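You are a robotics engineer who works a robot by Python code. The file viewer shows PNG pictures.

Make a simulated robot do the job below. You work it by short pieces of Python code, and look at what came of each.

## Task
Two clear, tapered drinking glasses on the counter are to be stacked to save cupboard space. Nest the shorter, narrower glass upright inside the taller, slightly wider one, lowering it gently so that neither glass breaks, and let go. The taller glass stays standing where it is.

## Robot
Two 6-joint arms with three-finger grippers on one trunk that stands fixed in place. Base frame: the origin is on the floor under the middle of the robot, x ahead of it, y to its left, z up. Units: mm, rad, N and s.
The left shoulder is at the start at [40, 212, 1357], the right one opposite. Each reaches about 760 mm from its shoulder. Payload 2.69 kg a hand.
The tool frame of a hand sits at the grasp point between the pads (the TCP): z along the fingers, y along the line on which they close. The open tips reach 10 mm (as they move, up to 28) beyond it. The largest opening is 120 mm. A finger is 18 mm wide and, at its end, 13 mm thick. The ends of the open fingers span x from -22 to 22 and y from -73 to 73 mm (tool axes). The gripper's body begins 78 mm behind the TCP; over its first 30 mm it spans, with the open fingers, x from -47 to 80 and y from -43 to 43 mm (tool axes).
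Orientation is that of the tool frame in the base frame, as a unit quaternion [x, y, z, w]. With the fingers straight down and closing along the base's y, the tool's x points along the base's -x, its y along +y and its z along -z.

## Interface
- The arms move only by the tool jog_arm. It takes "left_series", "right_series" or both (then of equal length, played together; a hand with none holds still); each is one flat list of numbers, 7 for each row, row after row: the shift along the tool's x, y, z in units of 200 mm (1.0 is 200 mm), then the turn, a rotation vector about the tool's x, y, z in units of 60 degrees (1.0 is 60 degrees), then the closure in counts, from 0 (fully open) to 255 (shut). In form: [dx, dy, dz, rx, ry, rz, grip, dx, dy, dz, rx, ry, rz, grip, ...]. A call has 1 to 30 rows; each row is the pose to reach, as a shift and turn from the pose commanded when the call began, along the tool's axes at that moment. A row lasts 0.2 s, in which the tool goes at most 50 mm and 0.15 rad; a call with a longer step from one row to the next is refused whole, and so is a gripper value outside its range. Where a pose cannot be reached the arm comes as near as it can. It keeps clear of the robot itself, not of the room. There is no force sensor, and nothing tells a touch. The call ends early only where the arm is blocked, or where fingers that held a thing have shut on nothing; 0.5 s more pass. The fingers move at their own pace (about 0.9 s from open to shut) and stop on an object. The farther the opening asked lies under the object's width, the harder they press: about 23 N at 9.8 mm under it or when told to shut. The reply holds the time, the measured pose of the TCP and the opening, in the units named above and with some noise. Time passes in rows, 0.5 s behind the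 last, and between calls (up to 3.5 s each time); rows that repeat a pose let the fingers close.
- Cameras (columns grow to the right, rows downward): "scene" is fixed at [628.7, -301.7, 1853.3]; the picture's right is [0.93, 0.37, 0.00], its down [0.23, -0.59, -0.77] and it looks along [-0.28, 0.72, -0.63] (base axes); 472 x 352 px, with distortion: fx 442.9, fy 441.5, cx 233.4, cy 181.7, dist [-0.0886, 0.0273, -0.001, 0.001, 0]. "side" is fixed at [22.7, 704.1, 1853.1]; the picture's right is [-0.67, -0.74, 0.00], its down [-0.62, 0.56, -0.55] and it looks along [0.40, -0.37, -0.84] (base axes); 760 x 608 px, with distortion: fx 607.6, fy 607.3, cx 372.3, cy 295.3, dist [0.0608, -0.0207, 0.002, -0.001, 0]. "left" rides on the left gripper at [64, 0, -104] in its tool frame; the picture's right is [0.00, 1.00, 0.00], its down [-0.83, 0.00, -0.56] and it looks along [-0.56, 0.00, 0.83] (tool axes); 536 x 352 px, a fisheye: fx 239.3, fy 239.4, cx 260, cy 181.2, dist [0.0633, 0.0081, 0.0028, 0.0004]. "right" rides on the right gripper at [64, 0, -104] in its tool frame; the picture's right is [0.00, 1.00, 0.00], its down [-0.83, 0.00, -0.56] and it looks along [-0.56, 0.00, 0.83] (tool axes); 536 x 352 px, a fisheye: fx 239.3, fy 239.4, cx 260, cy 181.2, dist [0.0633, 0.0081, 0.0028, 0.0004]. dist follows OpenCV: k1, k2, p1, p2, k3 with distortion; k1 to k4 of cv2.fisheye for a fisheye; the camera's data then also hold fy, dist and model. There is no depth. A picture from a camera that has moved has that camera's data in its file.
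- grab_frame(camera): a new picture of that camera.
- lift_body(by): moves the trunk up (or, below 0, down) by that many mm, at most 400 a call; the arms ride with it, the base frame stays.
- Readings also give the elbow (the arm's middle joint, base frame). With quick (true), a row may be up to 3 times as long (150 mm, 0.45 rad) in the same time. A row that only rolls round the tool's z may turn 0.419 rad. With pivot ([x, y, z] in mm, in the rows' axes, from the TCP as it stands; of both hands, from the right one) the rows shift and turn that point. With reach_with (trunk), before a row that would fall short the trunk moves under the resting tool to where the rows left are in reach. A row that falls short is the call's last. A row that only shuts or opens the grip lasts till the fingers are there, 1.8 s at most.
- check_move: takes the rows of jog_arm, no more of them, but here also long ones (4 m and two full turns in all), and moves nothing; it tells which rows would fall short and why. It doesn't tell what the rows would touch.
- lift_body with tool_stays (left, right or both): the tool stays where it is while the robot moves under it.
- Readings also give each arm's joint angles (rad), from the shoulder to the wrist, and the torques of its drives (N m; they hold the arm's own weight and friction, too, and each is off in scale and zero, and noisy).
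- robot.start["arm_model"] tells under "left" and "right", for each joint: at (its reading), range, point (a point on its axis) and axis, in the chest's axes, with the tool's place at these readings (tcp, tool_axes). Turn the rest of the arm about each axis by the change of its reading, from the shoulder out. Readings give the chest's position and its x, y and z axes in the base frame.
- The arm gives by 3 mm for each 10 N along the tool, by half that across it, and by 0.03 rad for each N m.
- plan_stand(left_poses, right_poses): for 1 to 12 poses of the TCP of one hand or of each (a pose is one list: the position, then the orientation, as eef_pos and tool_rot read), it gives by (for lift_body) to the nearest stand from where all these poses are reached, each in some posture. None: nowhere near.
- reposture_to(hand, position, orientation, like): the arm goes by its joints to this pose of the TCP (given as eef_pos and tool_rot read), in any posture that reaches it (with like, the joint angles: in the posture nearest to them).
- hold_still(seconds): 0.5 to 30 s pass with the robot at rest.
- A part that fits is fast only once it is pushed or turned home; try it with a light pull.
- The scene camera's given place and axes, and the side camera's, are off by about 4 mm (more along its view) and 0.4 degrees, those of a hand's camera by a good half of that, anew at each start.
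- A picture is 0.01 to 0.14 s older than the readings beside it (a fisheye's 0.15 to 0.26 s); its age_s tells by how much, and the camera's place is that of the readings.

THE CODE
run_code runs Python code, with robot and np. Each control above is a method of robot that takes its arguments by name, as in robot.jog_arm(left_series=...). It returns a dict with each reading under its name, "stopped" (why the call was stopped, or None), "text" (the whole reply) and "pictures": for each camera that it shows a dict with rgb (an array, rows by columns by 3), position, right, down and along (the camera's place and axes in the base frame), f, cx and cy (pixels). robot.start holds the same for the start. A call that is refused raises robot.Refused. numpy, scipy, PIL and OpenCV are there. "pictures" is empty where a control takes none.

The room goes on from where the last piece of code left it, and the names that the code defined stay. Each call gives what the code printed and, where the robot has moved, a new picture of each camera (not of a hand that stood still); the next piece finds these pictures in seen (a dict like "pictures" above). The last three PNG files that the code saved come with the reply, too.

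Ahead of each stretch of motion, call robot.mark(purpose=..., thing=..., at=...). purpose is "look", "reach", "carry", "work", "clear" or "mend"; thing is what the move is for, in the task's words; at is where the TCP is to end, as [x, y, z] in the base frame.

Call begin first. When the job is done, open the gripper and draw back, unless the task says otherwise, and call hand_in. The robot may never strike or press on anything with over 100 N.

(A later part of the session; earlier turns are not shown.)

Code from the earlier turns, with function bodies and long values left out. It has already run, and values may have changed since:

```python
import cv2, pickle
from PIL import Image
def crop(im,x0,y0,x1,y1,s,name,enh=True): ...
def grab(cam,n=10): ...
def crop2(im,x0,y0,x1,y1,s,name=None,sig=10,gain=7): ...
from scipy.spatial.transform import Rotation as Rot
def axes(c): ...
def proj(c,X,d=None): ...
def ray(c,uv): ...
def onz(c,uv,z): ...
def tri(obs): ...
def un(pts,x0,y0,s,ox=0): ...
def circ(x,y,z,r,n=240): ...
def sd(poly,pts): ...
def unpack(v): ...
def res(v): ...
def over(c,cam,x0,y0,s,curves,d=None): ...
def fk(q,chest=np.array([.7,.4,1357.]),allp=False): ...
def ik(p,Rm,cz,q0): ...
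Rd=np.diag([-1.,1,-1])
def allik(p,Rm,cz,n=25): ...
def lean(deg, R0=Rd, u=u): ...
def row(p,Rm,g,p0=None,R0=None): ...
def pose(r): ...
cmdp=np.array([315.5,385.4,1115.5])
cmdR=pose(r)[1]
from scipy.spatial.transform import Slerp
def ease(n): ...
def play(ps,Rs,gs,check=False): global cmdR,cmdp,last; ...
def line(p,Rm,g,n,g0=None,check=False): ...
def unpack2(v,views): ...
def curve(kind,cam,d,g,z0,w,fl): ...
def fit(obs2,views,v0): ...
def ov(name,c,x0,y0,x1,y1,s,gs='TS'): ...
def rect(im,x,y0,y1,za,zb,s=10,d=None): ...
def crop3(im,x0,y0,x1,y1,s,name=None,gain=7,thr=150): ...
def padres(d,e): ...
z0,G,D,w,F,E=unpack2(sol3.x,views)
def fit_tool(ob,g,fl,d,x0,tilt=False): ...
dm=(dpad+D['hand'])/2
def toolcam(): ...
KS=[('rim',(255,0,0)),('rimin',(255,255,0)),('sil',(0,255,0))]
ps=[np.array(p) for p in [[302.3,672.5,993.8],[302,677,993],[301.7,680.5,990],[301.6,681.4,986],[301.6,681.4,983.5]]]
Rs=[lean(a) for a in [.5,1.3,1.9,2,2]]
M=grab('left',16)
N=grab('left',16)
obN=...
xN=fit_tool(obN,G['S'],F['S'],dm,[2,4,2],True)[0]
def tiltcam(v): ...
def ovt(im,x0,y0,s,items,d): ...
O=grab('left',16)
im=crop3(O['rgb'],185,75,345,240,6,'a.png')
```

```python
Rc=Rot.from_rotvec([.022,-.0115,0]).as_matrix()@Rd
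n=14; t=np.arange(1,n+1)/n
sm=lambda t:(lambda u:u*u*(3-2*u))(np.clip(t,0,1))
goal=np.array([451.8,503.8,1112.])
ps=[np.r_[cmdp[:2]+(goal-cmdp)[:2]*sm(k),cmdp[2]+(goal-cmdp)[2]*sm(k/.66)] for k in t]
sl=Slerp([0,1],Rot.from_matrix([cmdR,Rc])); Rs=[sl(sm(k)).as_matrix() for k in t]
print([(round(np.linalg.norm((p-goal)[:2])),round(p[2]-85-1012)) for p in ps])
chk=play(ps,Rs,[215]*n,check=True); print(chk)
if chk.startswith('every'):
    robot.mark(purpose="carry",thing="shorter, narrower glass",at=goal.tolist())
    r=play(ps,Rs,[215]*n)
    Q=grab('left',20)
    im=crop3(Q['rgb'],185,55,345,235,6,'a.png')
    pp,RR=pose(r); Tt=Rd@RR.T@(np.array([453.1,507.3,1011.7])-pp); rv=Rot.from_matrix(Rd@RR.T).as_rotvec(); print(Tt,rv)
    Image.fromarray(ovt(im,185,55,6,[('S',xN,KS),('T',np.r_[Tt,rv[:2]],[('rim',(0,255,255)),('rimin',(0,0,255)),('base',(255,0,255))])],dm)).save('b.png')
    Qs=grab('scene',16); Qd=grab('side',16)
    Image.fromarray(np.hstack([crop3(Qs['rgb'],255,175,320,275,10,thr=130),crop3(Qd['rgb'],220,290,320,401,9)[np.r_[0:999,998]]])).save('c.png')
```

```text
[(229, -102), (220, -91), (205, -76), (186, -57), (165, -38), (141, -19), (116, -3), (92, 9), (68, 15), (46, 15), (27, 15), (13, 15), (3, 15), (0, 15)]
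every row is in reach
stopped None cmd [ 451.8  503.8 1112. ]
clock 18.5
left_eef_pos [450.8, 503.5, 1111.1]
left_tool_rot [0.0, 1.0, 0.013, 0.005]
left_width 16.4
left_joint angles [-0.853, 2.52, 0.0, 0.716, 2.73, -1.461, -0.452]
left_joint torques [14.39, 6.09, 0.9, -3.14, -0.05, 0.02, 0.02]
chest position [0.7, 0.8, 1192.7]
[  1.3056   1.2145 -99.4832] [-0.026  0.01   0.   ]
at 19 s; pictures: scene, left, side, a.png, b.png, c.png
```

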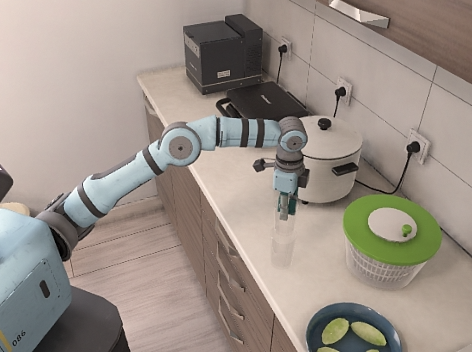

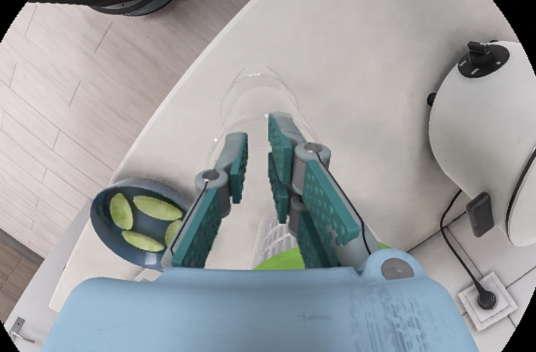

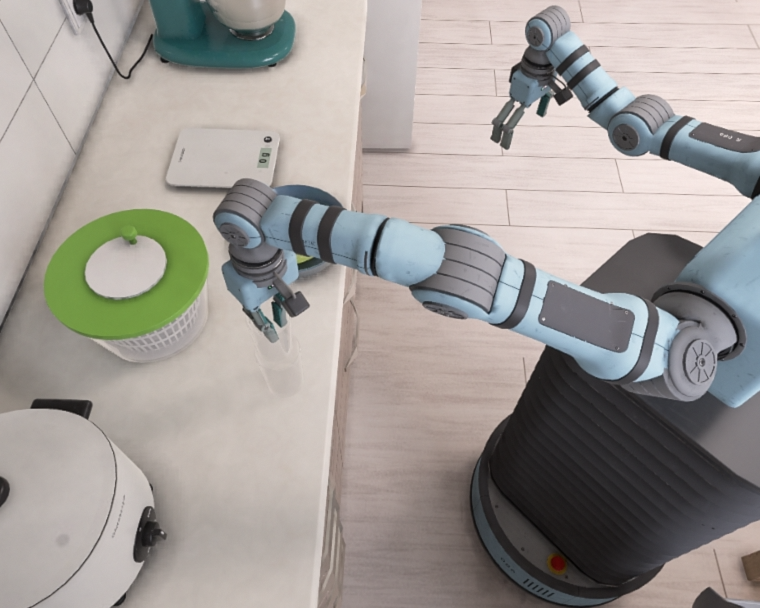

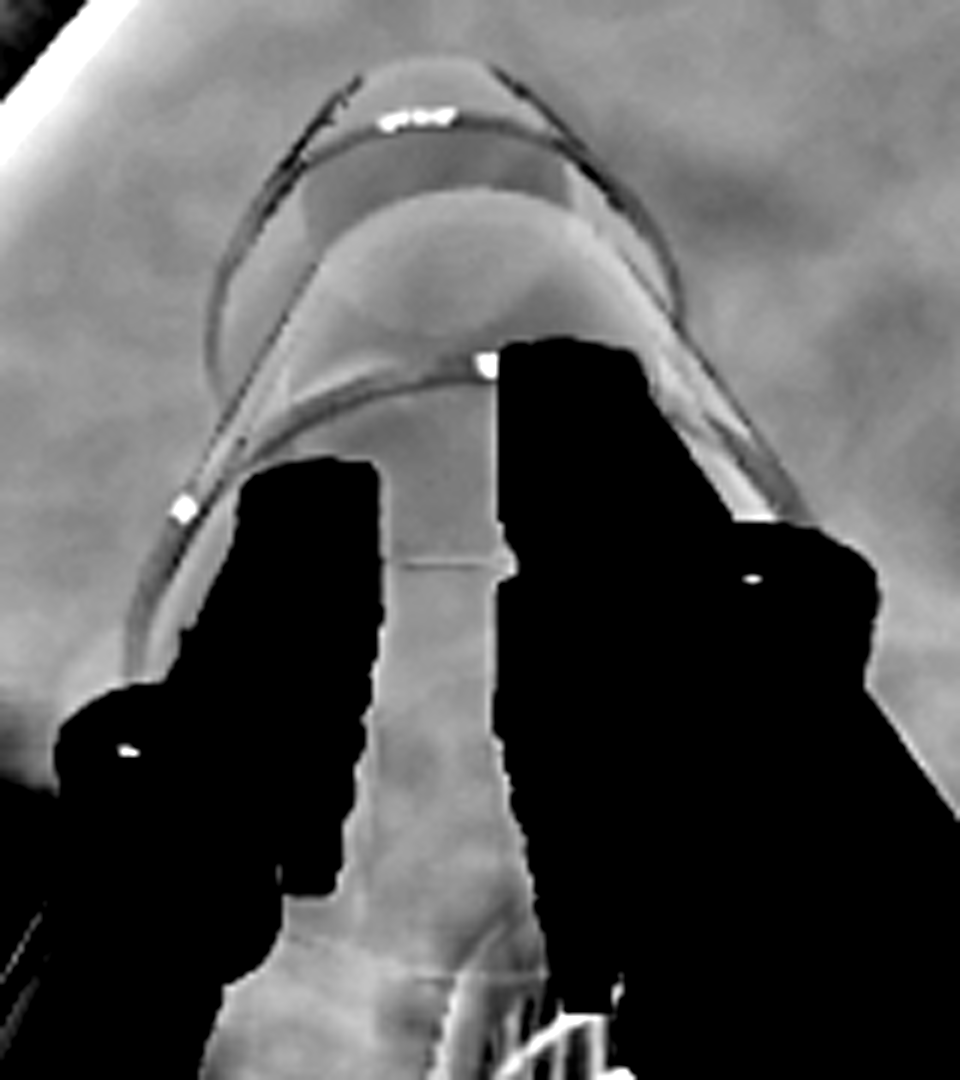

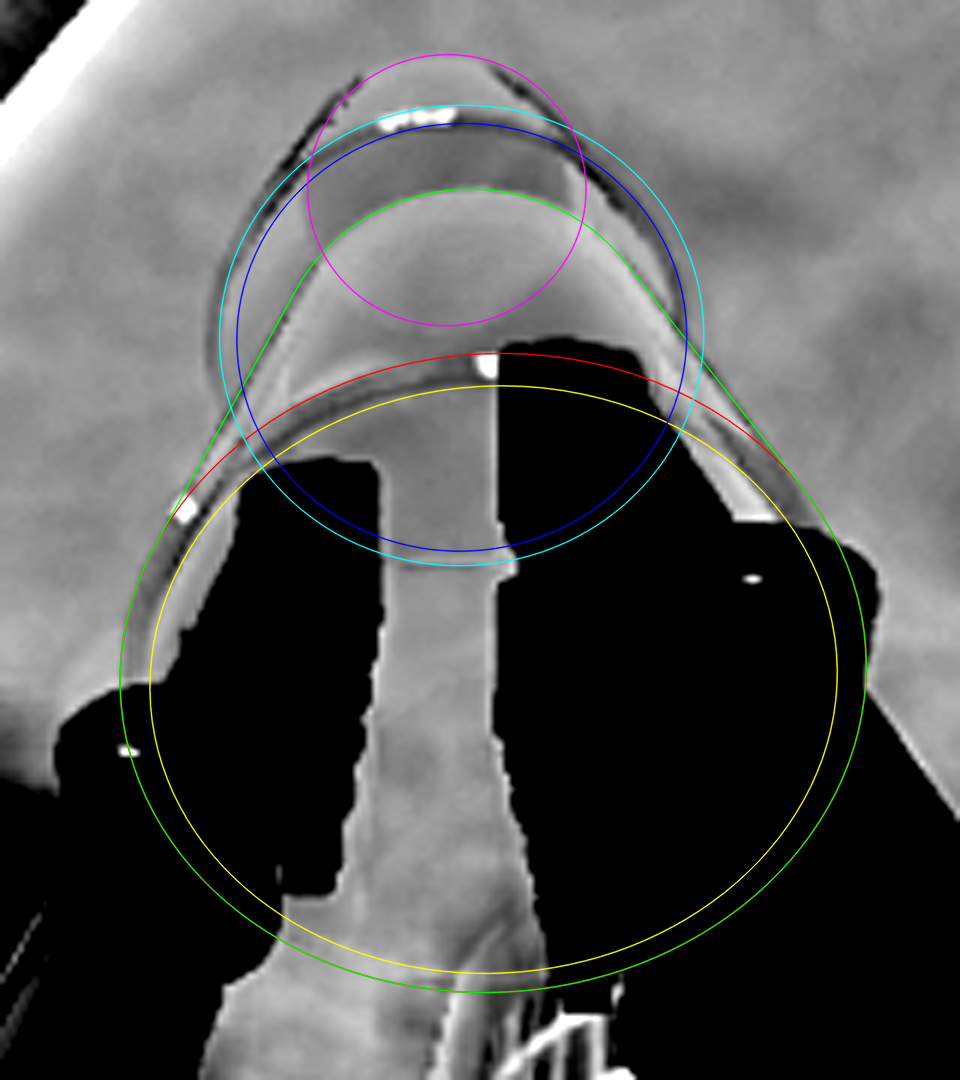

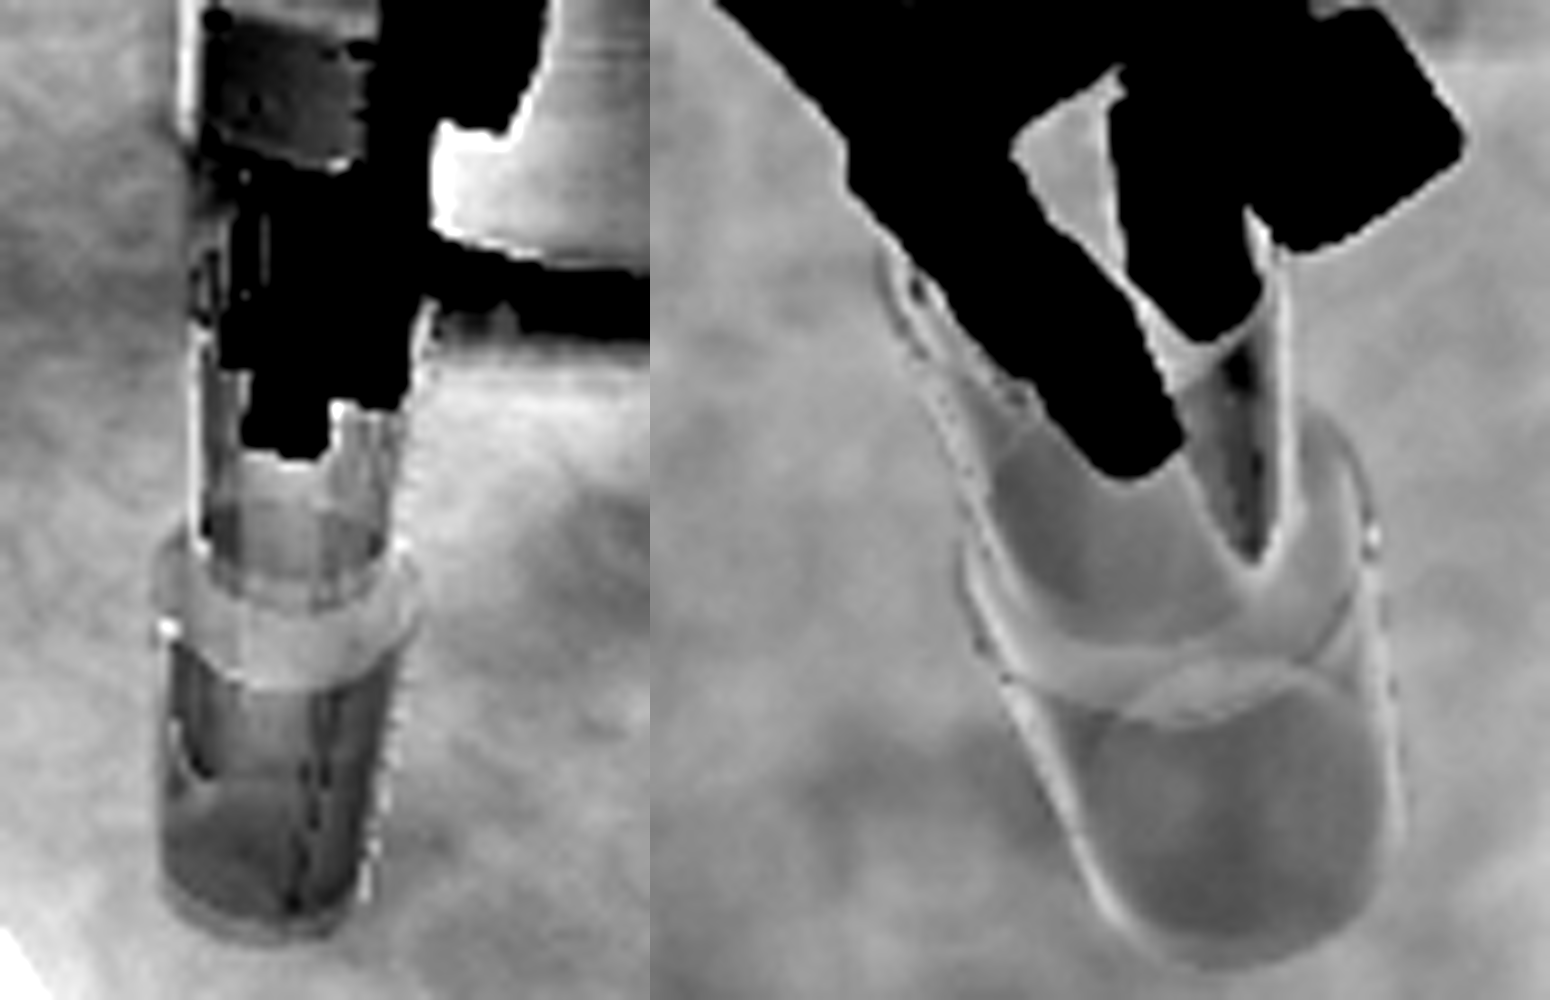

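```python
U=lambda p:un(p,185,55,6)
obT=[('rim',U([(203,345),(212,280),(238,222),(315,147),(360,121),(480,112),(530,127),(640,203),(672,255),(685,310),(210,385),(420,568),(470,568)])),
('rimin',U([(221,345),(231,285),(260,228),(320,163),(370,136),(430,125),(490,131),(545,151),(620,207),(655,255),(670,305)])),
('base',U([(385,62),(430,54),(475,59)])),
('sil',U([(345,83),(310,120),(280,160),(525,82),(560,112),(595,150)])),
('floor',U([(300,200),(312,250),(350,302),(420,330),(490,315),(545,268),(568,190)]))]
obS=[('rim',U([(122,672),(131,610),(155,548),(330,390),(390,364),(450,352),(770,455),(812,512)])),
('rimin',U([(149,668),(160,612),(188,555),(225,502),(300,440),(360,408),(420,390),(470,383),(735,462),(772,510),(420,971),(500,974)])),
('base',U([(345,230),(400,197),(465,186),(530,195),(580,222)])),
('sil',U([(300,283),(262,352),(215,435),(630,262),(690,338),(730,398)]))]
xT=fit_tool(obT,G['T'],F['T'],dm,Tt,True); xS=fit_tool(obS,G['S'],F['S'],dm,xN[:3],True); print(xT,xS,sep='\n')
xT=xT[0];xS=xS[0]
Wr=RR@Rd.T
bS=xS[:3]+Rot.from_rotvec([*xS[3:],0]).apply([0,0,-86.3])
print('T rim',Wr@xT[:3],'S rim',Wr@xS[:3],'S base',Wr@bS)
# held glass in the fixed cameras, on the assumption that the tall glass is where they saw it
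Tw=np.r_[G['T'][:2],z0+G['T'][2]]
a=Tw+Wr@(xS[:3]-xT[:3]); b=Tw+Wr@(bS-xT[:3])
cur=[(circ(*a,G['S'][3]),(255,0,0)),(circ(*b,G['S'][4]),(0,255,0)),(circ(*Tw,G['T'][3]),(0,255,255))]
Image.fromarray(np.hstack([over(crop3(Qs['rgb'],255,175,320,275,10,thr=130),Qs,255,175,10,cur,D['scene']),over(crop3(Qd['rgb'],220,290,320,401,9),Qd,220,290,9,cur,D['side'])[np.r_[0:999,998]]])).save('c.png')
```

```text
(array([  1.7357,  -1.0554, -98.7527,  -0.0311,   0.0181]), np.float64(7.6414771576144345), array([0.1958, 0.1539, 0.7761, 0.0032, 0.003 ]))
(array([ 1.7957,  3.6085,  2.506 , -0.0153,  0.0117]), np.float64(9.078569398780624), array([0.2099, 0.1311, 0.5971, 0.0037, 0.0029]))
T rim [  2.7231   1.5118 -98.7245] S rim [1.7701 3.5419 2.6167] S base [  1.6249   4.4637 -83.6782]
at 19 s; pictures: c.png
```

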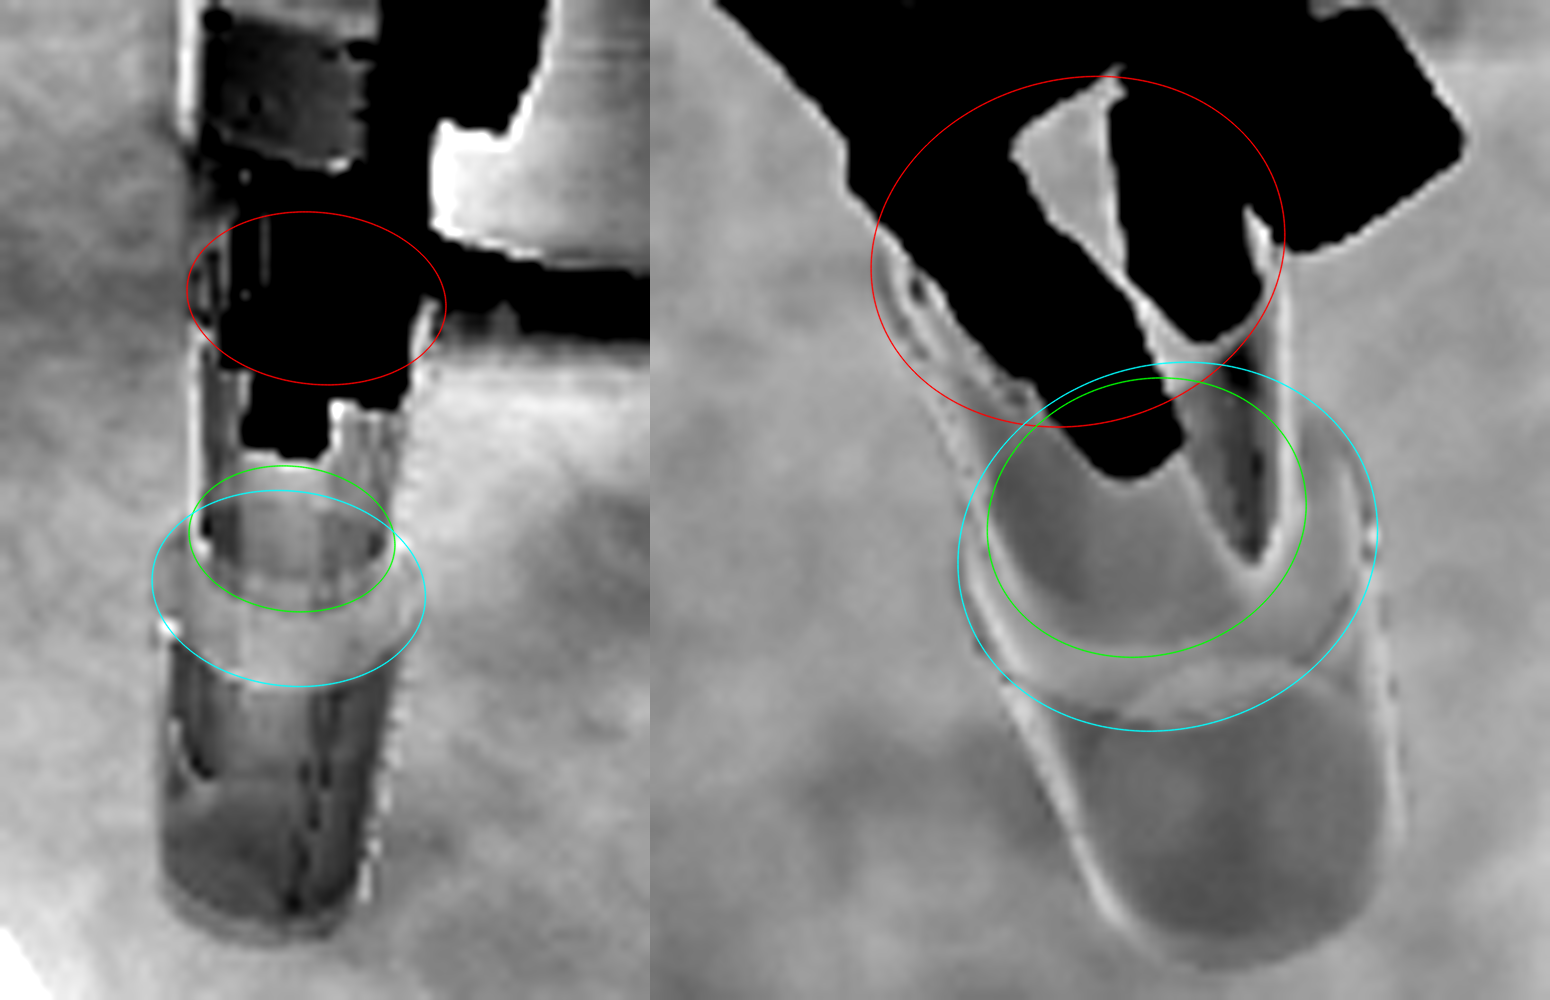

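```python
def descend(goal,Rg,n,g,early=.35,check=False):
    t=np.arange(1,n+1)/n; goal=np.array(goal,float)
    ps=[np.r_[cmdp[:2]+(goal-cmdp)[:2]*sm(k/early),cmdp[2]+(goal-cmdp)[2]*sm(k)] for k in t]
    sl=Slerp([0,1],Rot.from_matrix([cmdR,Rg]))
    return play(ps,[sl(sm(k/early)).as_matrix() for k in t],[g]*n,check)
Rg=Rot.from_rotvec([-.012,.004,0]).as_matrix()@cmdR
Tbase=pp+Wr@xT[:3]; print(Tbase)
print(descend([452.7,501.8,990],Rg,10,215,check=True))
robot.mark(purpose="carry",thing="shorter, narrower glass",at=[452.7,501.8,1042])
r=descend([452.7,501.8,1042],Rg,10,215)
def look(r):
    global pp,RR,Tt
    Q=grab('left',20)
    im=crop3(Q['rgb'],185,55,345,235,6,'a.png')
    pp,RR=pose(r); Tt=Rd@RR.T@(Tbase-pp); rv=Rot.from_matrix(Rd@RR.T).as_rotvec(); print(Tt,rv)
    Image.fromarray(ovt(im,185,55,6,[('S',xS,KS),('T',np.r_[Tt,rv[:2]],[('rim',(0,255,255)),('rimin',(0,0,255)),('base',(255,0,255))])],dm)).save('b.png')
    Qs=grab('scene',16); Qd=grab('side',16)
    cur=[(circ(*Tw,G['T'][3]),(0,255,255)),(circ(*Tw[:2],z0,G['T'][4]),(255,0,255))]
    Image.fromarray(np.hstack([over(crop3(Qs['rgb'],255,175,320,275,10,thr=130,gain=5),Qs,255,175,10,cur,D['scene']),over(crop3(Qd['rgb'],220,290,320,401,9,gain=5),Qd,220,290,9,cur,D['side'])[np.r_[0:999,998]]])).save('c.png')
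    return Q,Qs,Qd
Q2=look(r)
```

```text
[ 453.5231  505.0118 1012.3755]
every row is in reach
stopped None cmd [ 452.7  501.8 1042. ]
clock 20.8
left_eef_pos [450.3, 501.4, 1042.2]
left_tool_rot [0.0, 1.0, 0.006, 0.002]
left_width 16.4
left_joint angles [-0.909, 2.478, 0.0, 0.89, 2.723, -1.246, -0.414]
left_joint torques [15.4, 5.43, 0.96, -2.64, -0.01, -0.11, 0.04]
chest position [0.5, 1.0, 1192.7]
[  3.1037   3.2536 -29.8783] [-0.012  0.004  0.   ]
at 21 s; pictures: scene, left, side, a.png, b.png, c.png
```

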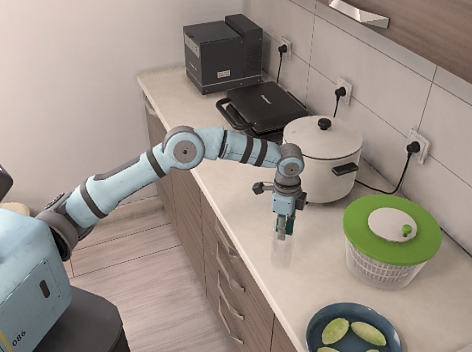

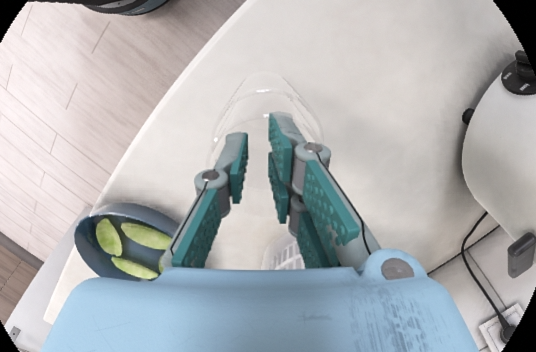

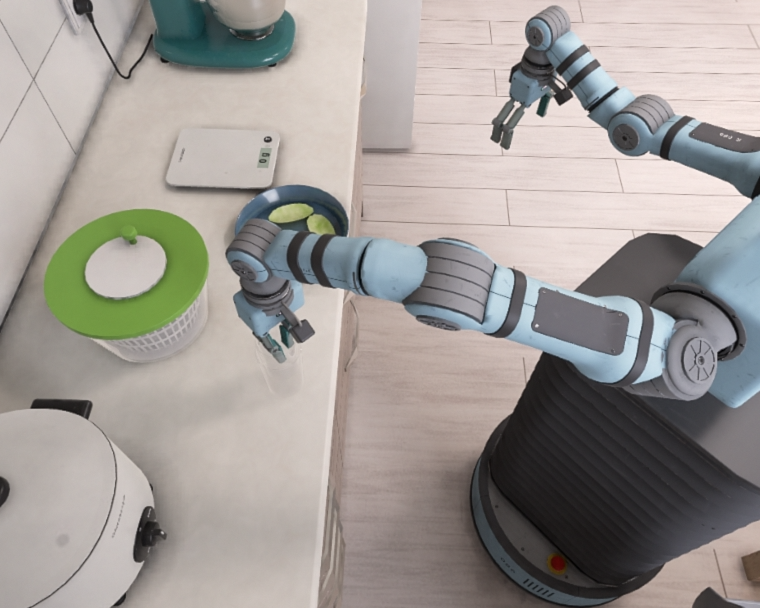

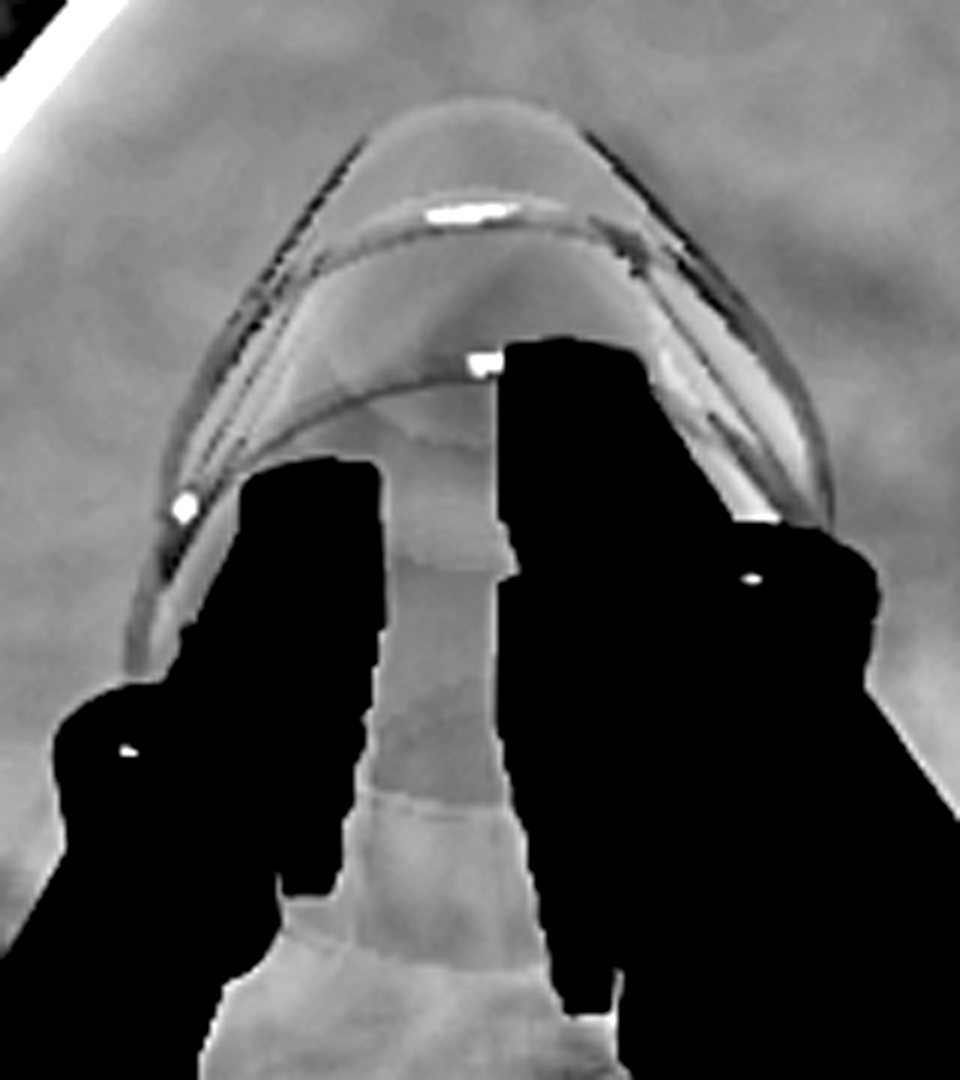

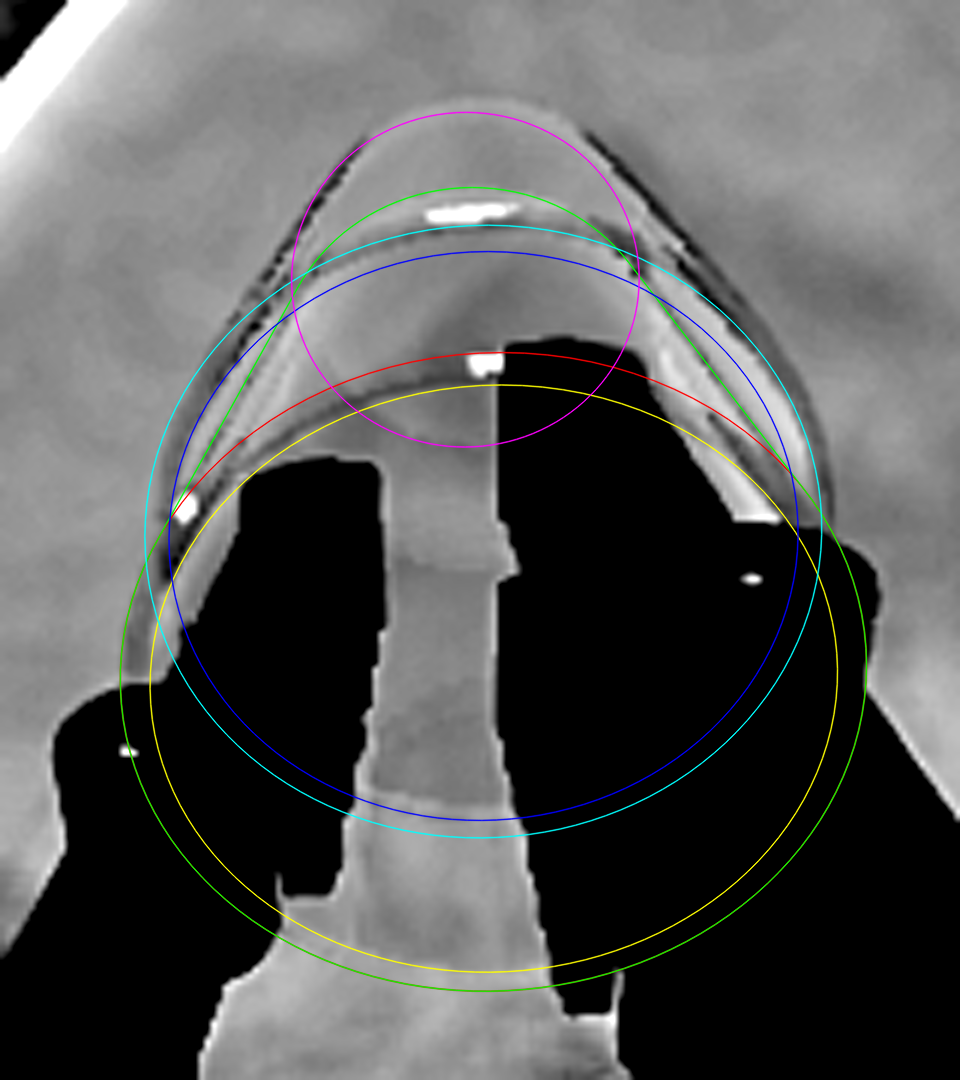

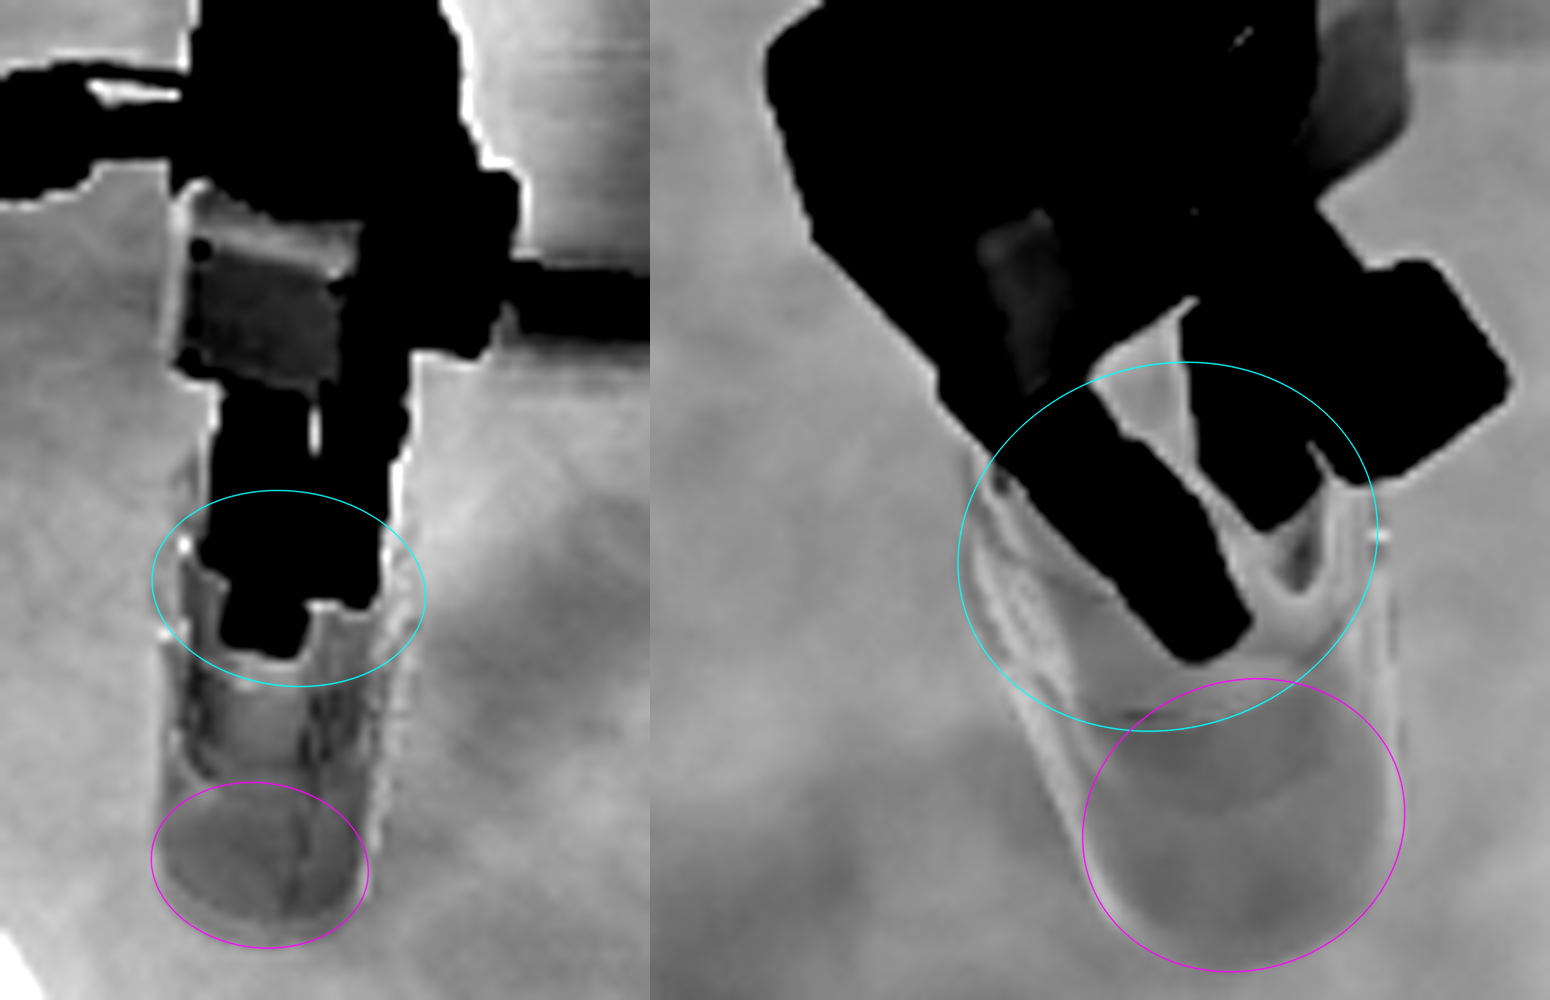

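```python
obT2=[('rim',U([(160,500),(170,435),(205,360),(250,295),(740,298),(790,365),(822,435),(836,505),(400,813),(470,823),(570,215),(380,217)])),
('rimin',U([(186,470),(205,410),(245,345),(330,270),(390,241),(460,229),(530,231),(590,246),(690,302),(750,360),(795,425),(808,470),(390,793),(450,803),(490,806)])),
('base',U([(385,124),(430,102),(480,95),(530,102),(570,121)])),
('sil',U([(352,146),(310,205),(270,265),(605,138),(650,188),(695,242)]))]
xT2=fit_tool(obT2,G['T'],F['T'],dm,Tt,True); print(xT2, xS)
print(Q2[0]['position']-pp,Q['position'])
def g3(im,*a): return crop3(im['rgb'],*a,gain=6)
Image.fromarray(np.hstack([over(g3(x,245,325,315,405,10),Qd,245,325,10,[(circ(*Tw,G['T'][3]),(0,255,255)),(circ(*Tw[:2],z0,G['T'][4]),(255,0,255))],D['side']) for x in (Qd,Q2[2])])).save('a.png')
Image.fromarray(np.hstack([over(g3(x,260,215,310,275,14),Qs,260,215,14,[(circ(*Tw,G['T'][3]),(0,255,255)),(circ(*Tw[:2],z0,G['T'][4]),(255,0,255))],D['scene']) for x in (Qs,Q2[1])])).save('b.png')
```

```text
(array([  1.1262,   4.3384, -29.7454,   0.0059,   0.0131]), np.float64(17.00138047212849), array([0.1658, 0.1369, 0.3824, 0.0046, 0.0027])) [ 1.7957  3.6085  2.506  -0.0153  0.0117]
[-64.   -1.4 103.4] [ 385.8  501.8 1213.3]
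at 21 s; pictures: a.png, b.png
```

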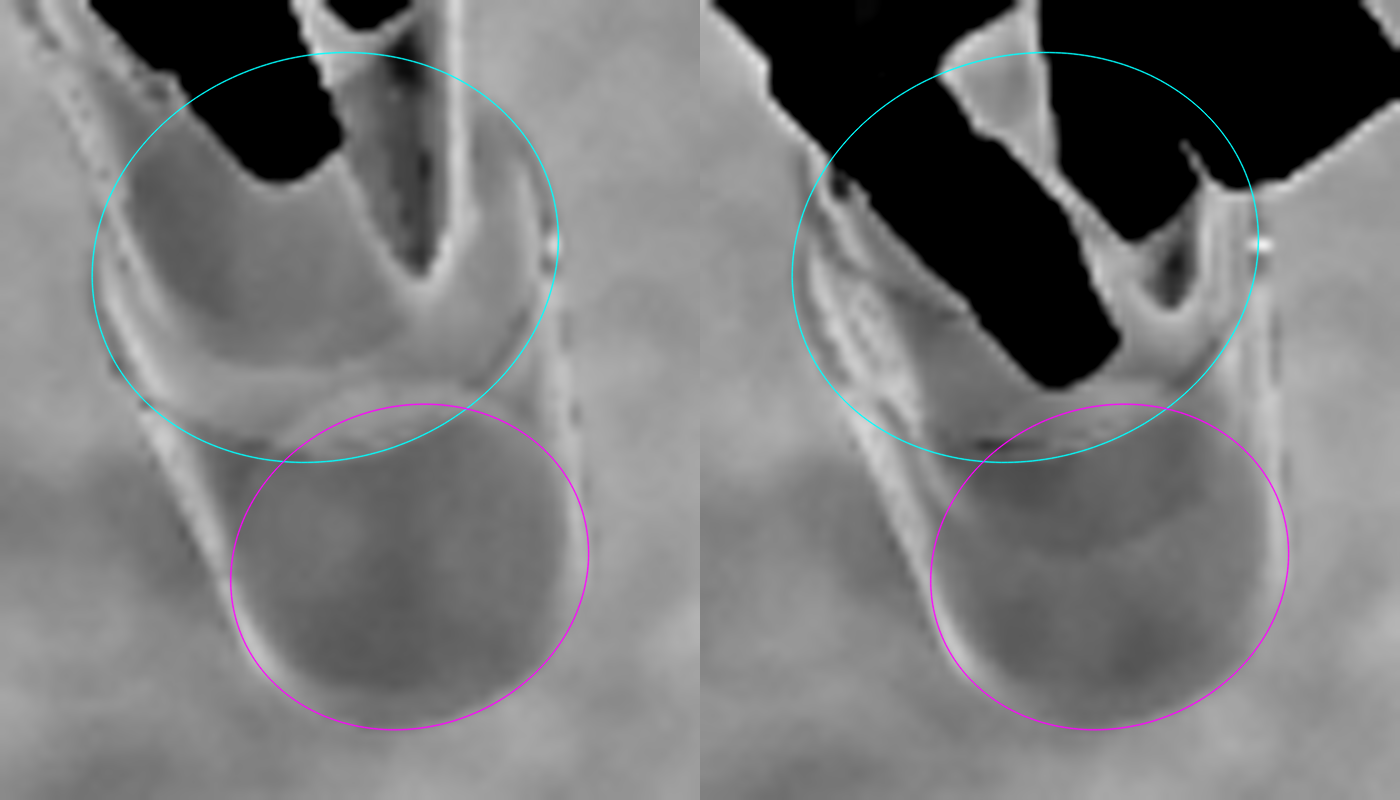

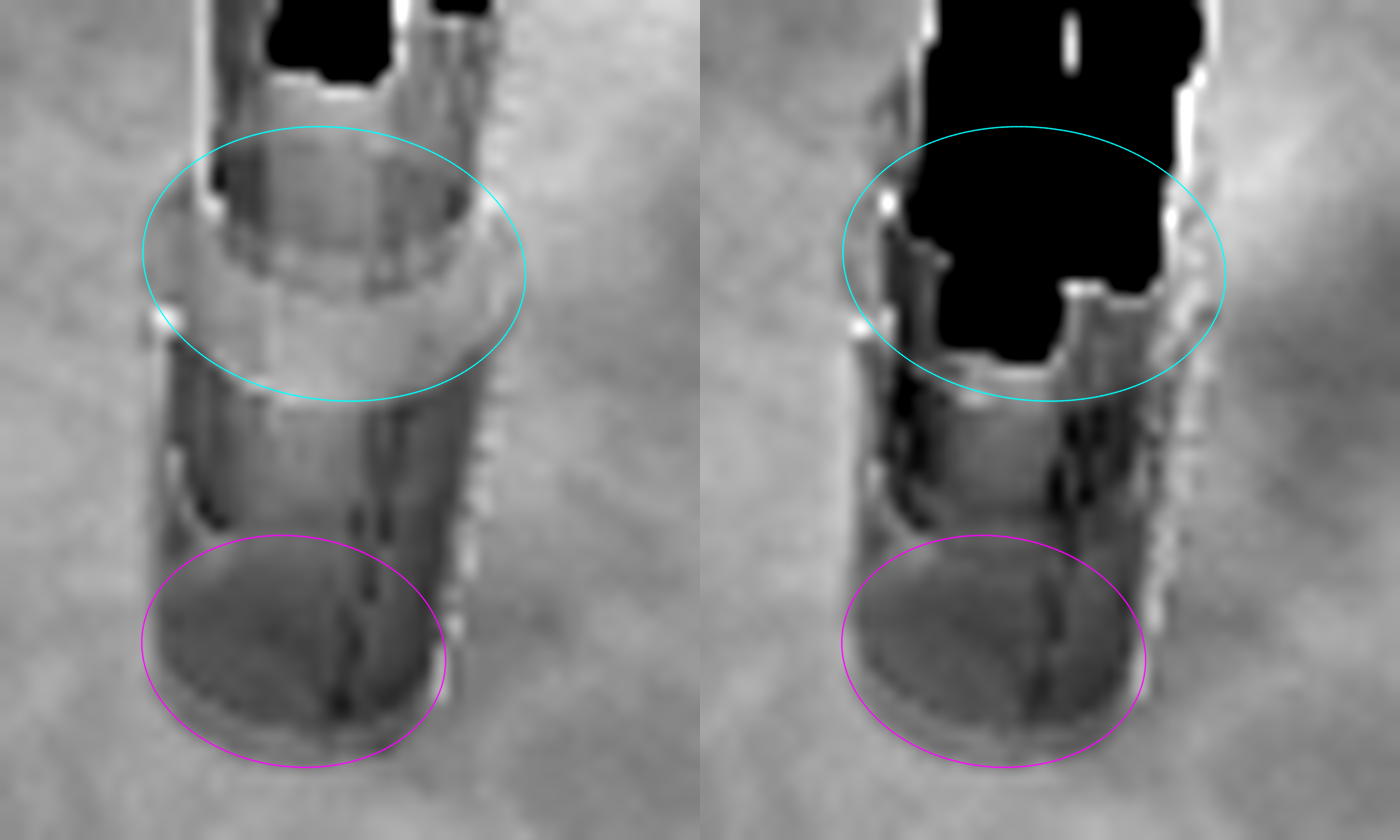

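```python
robot.mark(purpose="carry",thing="shorter, narrower glass",at=[452.9,504.5,1032])
r=descend([452.9,504.5,1032],cmdR,4,215,early=.5)
Tbase=np.array([452.2,507.3,1012.4])
Q3=look(r)
def cmpfix(Qn):
    cur=[(circ(*Tw,G['T'][3]),(0,255,255)),(circ(*Tw[:2],z0,G['T'][4]),(255,0,255))]
    Image.fromarray(np.hstack([over(g3(Qn[2],245,325,315,409,10),Qd,245,325,10,cur,D['side']),over(g3(Qn[1],260,215,310,275,14),Qs,260,215,14,cur,D['scene'])])).save('c.png')
cmpfix(Q3)
```

```text
stopped None cmd [ 452.9  504.5 1032. ]
clock 22.0
left_eef_pos [452.8, 504.3, 1032.0]
left_tool_rot [-0.001, 1.0, 0.005, 0.002]
left_width 16.4
left_joint angles [-0.941, 2.475, 0.0, 0.873, 2.738, -1.234, -0.428]
left_joint torques [14.77, 5.85, 0.94, -3.24, -0.14, 0.08, 0.02]
chest position [0.4, 0.9, 1192.7]
[ -0.6726   2.8051 -19.6265] [-0.01   0.004 -0.002]
at 22 s; pictures: scene, left, side, a.png, b.png, c.png
```

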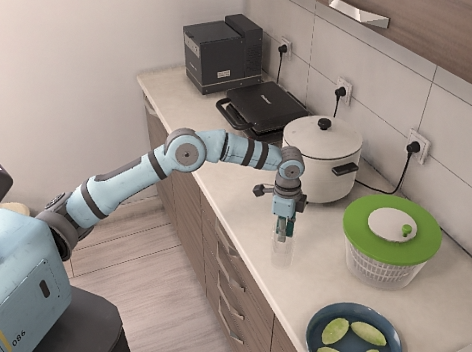

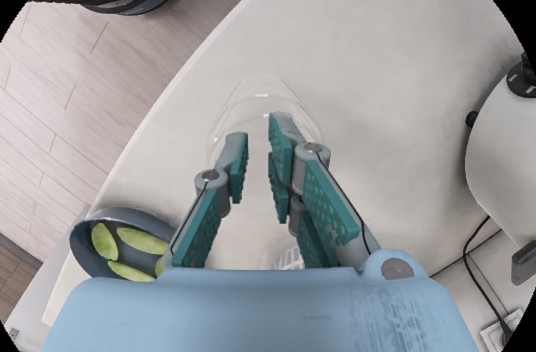

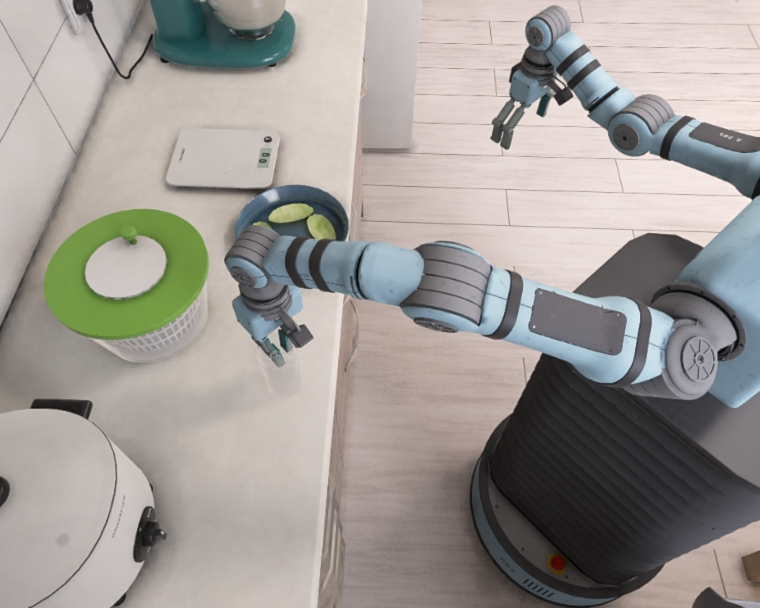

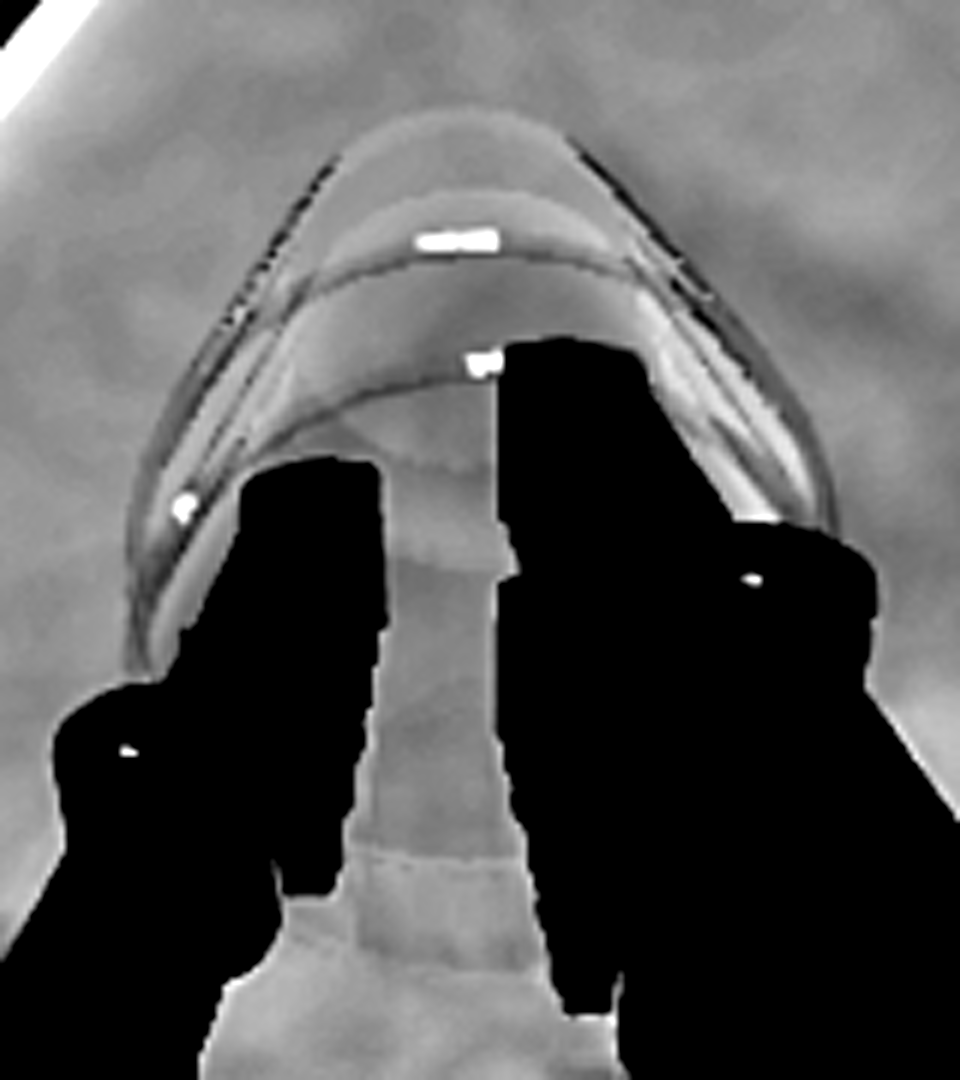

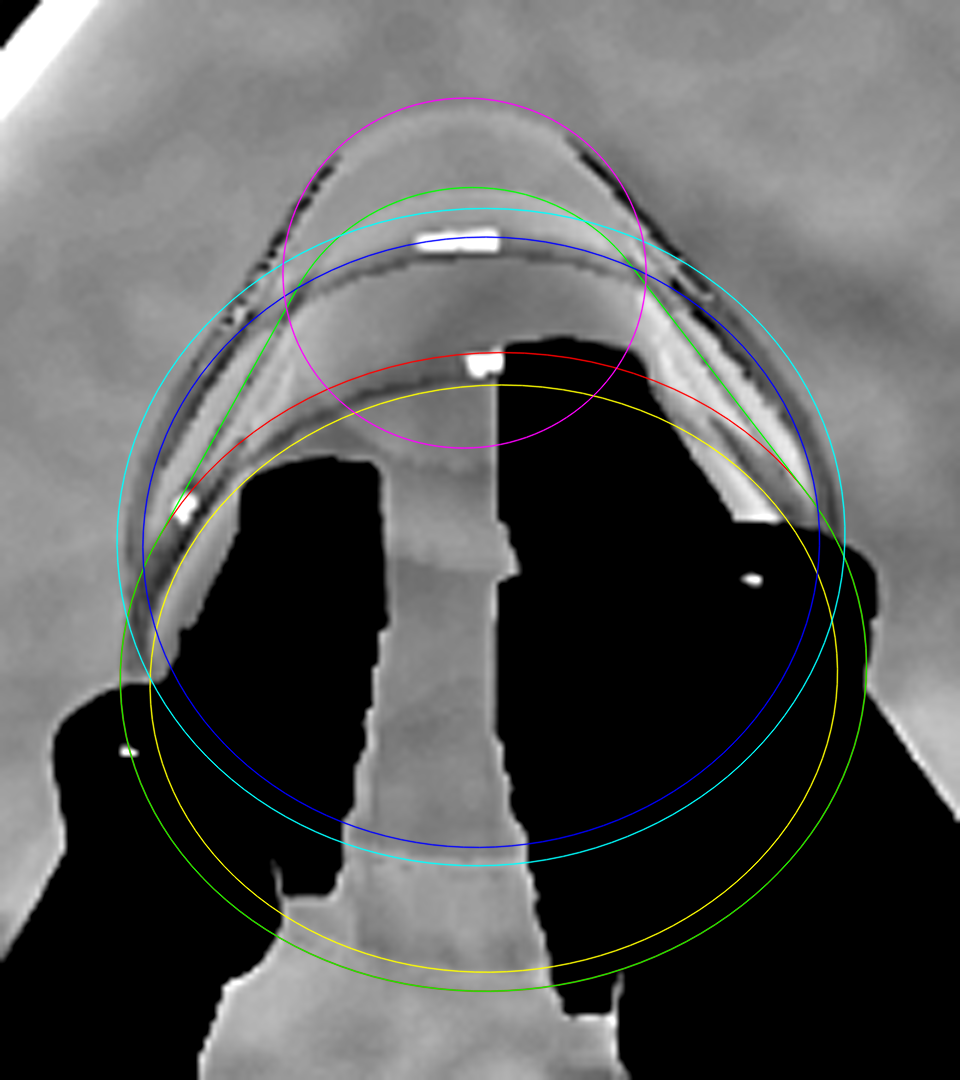

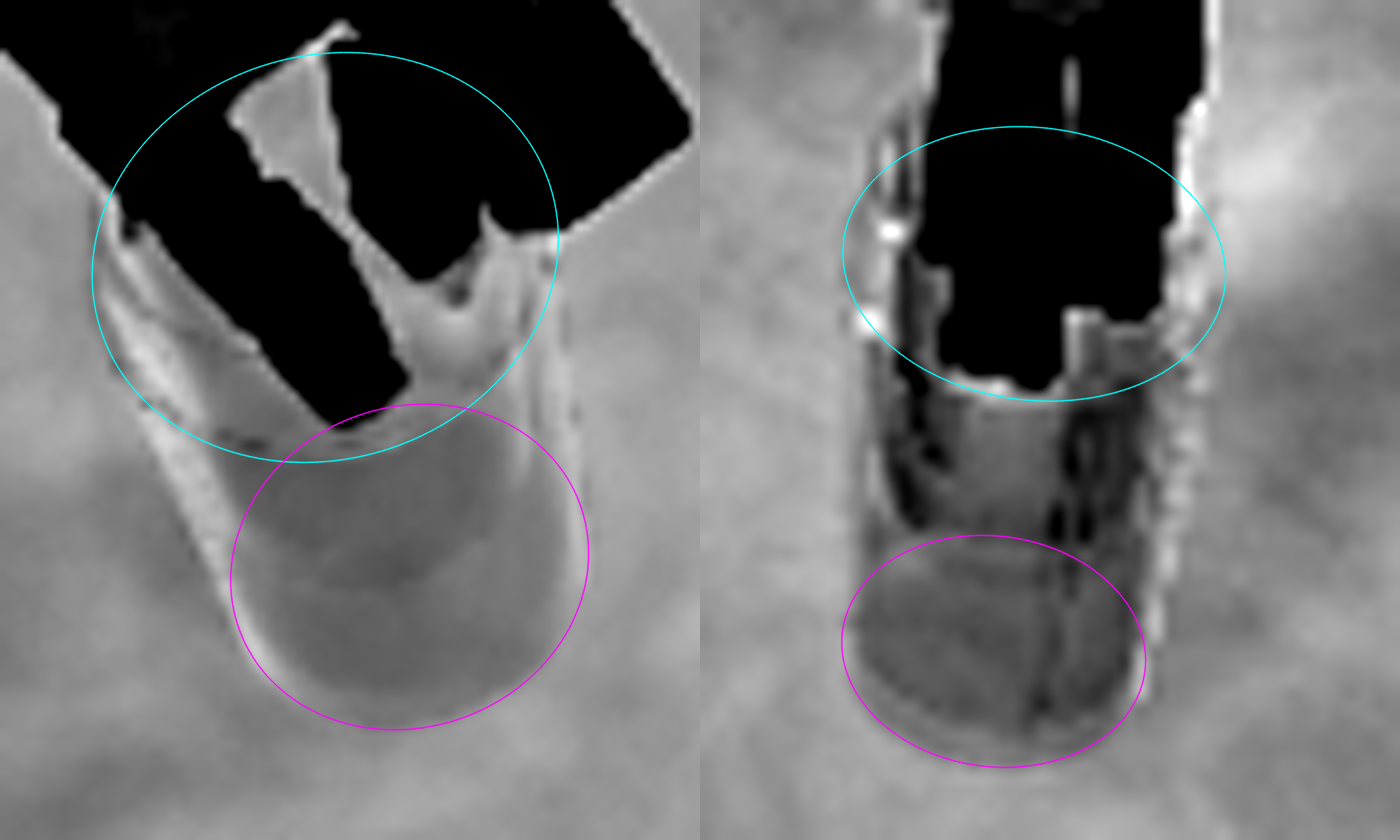

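```python
obT3=[('rim',U([(124,555),(132,490),(156,422),(200,355),(745,333),(795,402),(828,475),(839,525),(400,870),(480,876),(560,236),(370,245)])),
('rimin',U([(150,520),(170,450),(215,382),(260,338),(330,290),(400,265),(470,255),(540,260),(610,279),(690,332),(750,388),(795,455),(812,500),(370,849),(440,857),(500,859)])),
('base',U([(365,135),(410,112),(465,105),(520,112),(560,131)])),
('sil',U([(325,165),(288,222),(245,288),(592,150),(645,212),(700,275)]))]
xT3=fit_tool(obT3,G['T'],F['T'],dm,Tt,True); print(xT3, xS)
def ax(x,z): return x[:2]+np.array([x[4],-x[3]])*(z-x[2])
for z in [-21,-84]: print(z,ax(xT3[0],z)-ax(xS,z))
```

```text
(array([  1.4117,   2.814 , -20.0622,  -0.0069,   0.0123]), np.float64(12.485708303697551), array([0.138 , 0.1129, 0.3535, 0.0037, 0.0023])) [ 1.7957  3.6085  2.506  -0.0153  0.0117]
-21 [-0.121  -0.4409]
-84 [-0.1613  0.0911]
at 22 s; pictures: none, as the robot has not moved
```

```python
robot.mark(purpose="carry",thing="shorter, narrower glass",at=[452.9,504.3,1023])
r=descend([452.9,504.3,1023],cmdR,3,215,early=1)
def look2(r,Tz):
    Q=grab('left',16)
    im=crop3(Q['rgb'],185,55,345,235,6,'a.png')
    x=xT3[0].copy(); x[:2]=ax(xS,Tz); x[2]=Tz
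    Image.fromarray(ovt(im,185,55,6,[('S',xS,KS),('T',x,[('rim',(0,255,255)),('rimin',(0,0,255)),('base',(255,0,255))])],dm)).save('b.png')
    Qn=(Q,grab('scene',12),grab('side',12)); cmpfix(Qn); print(Q['position'])
    return Qn
Q4=look2(r,-11.1)
```

```text
stopped None cmd [ 452.9  504.3 1023. ]
clock 22.9
left_eef_pos [451.7, 504.5, 1022.6]
left_tool_rot [-0.001, 1.0, 0.005, 0.002]
left_width 16.4
left_joint angles [-0.955, 2.471, 0.0, 0.883, 2.74, -1.21, -0.428]
left_joint torques [15.46, 5.32, 0.96, -2.78, -0.19, 0.23, 0.08]
chest position [0.3, 0.8, 1192.7]
[ 386.4  504.3 1126.4]
at 23 s; pictures: scene, left, side, a.png, b.png, c.png
```

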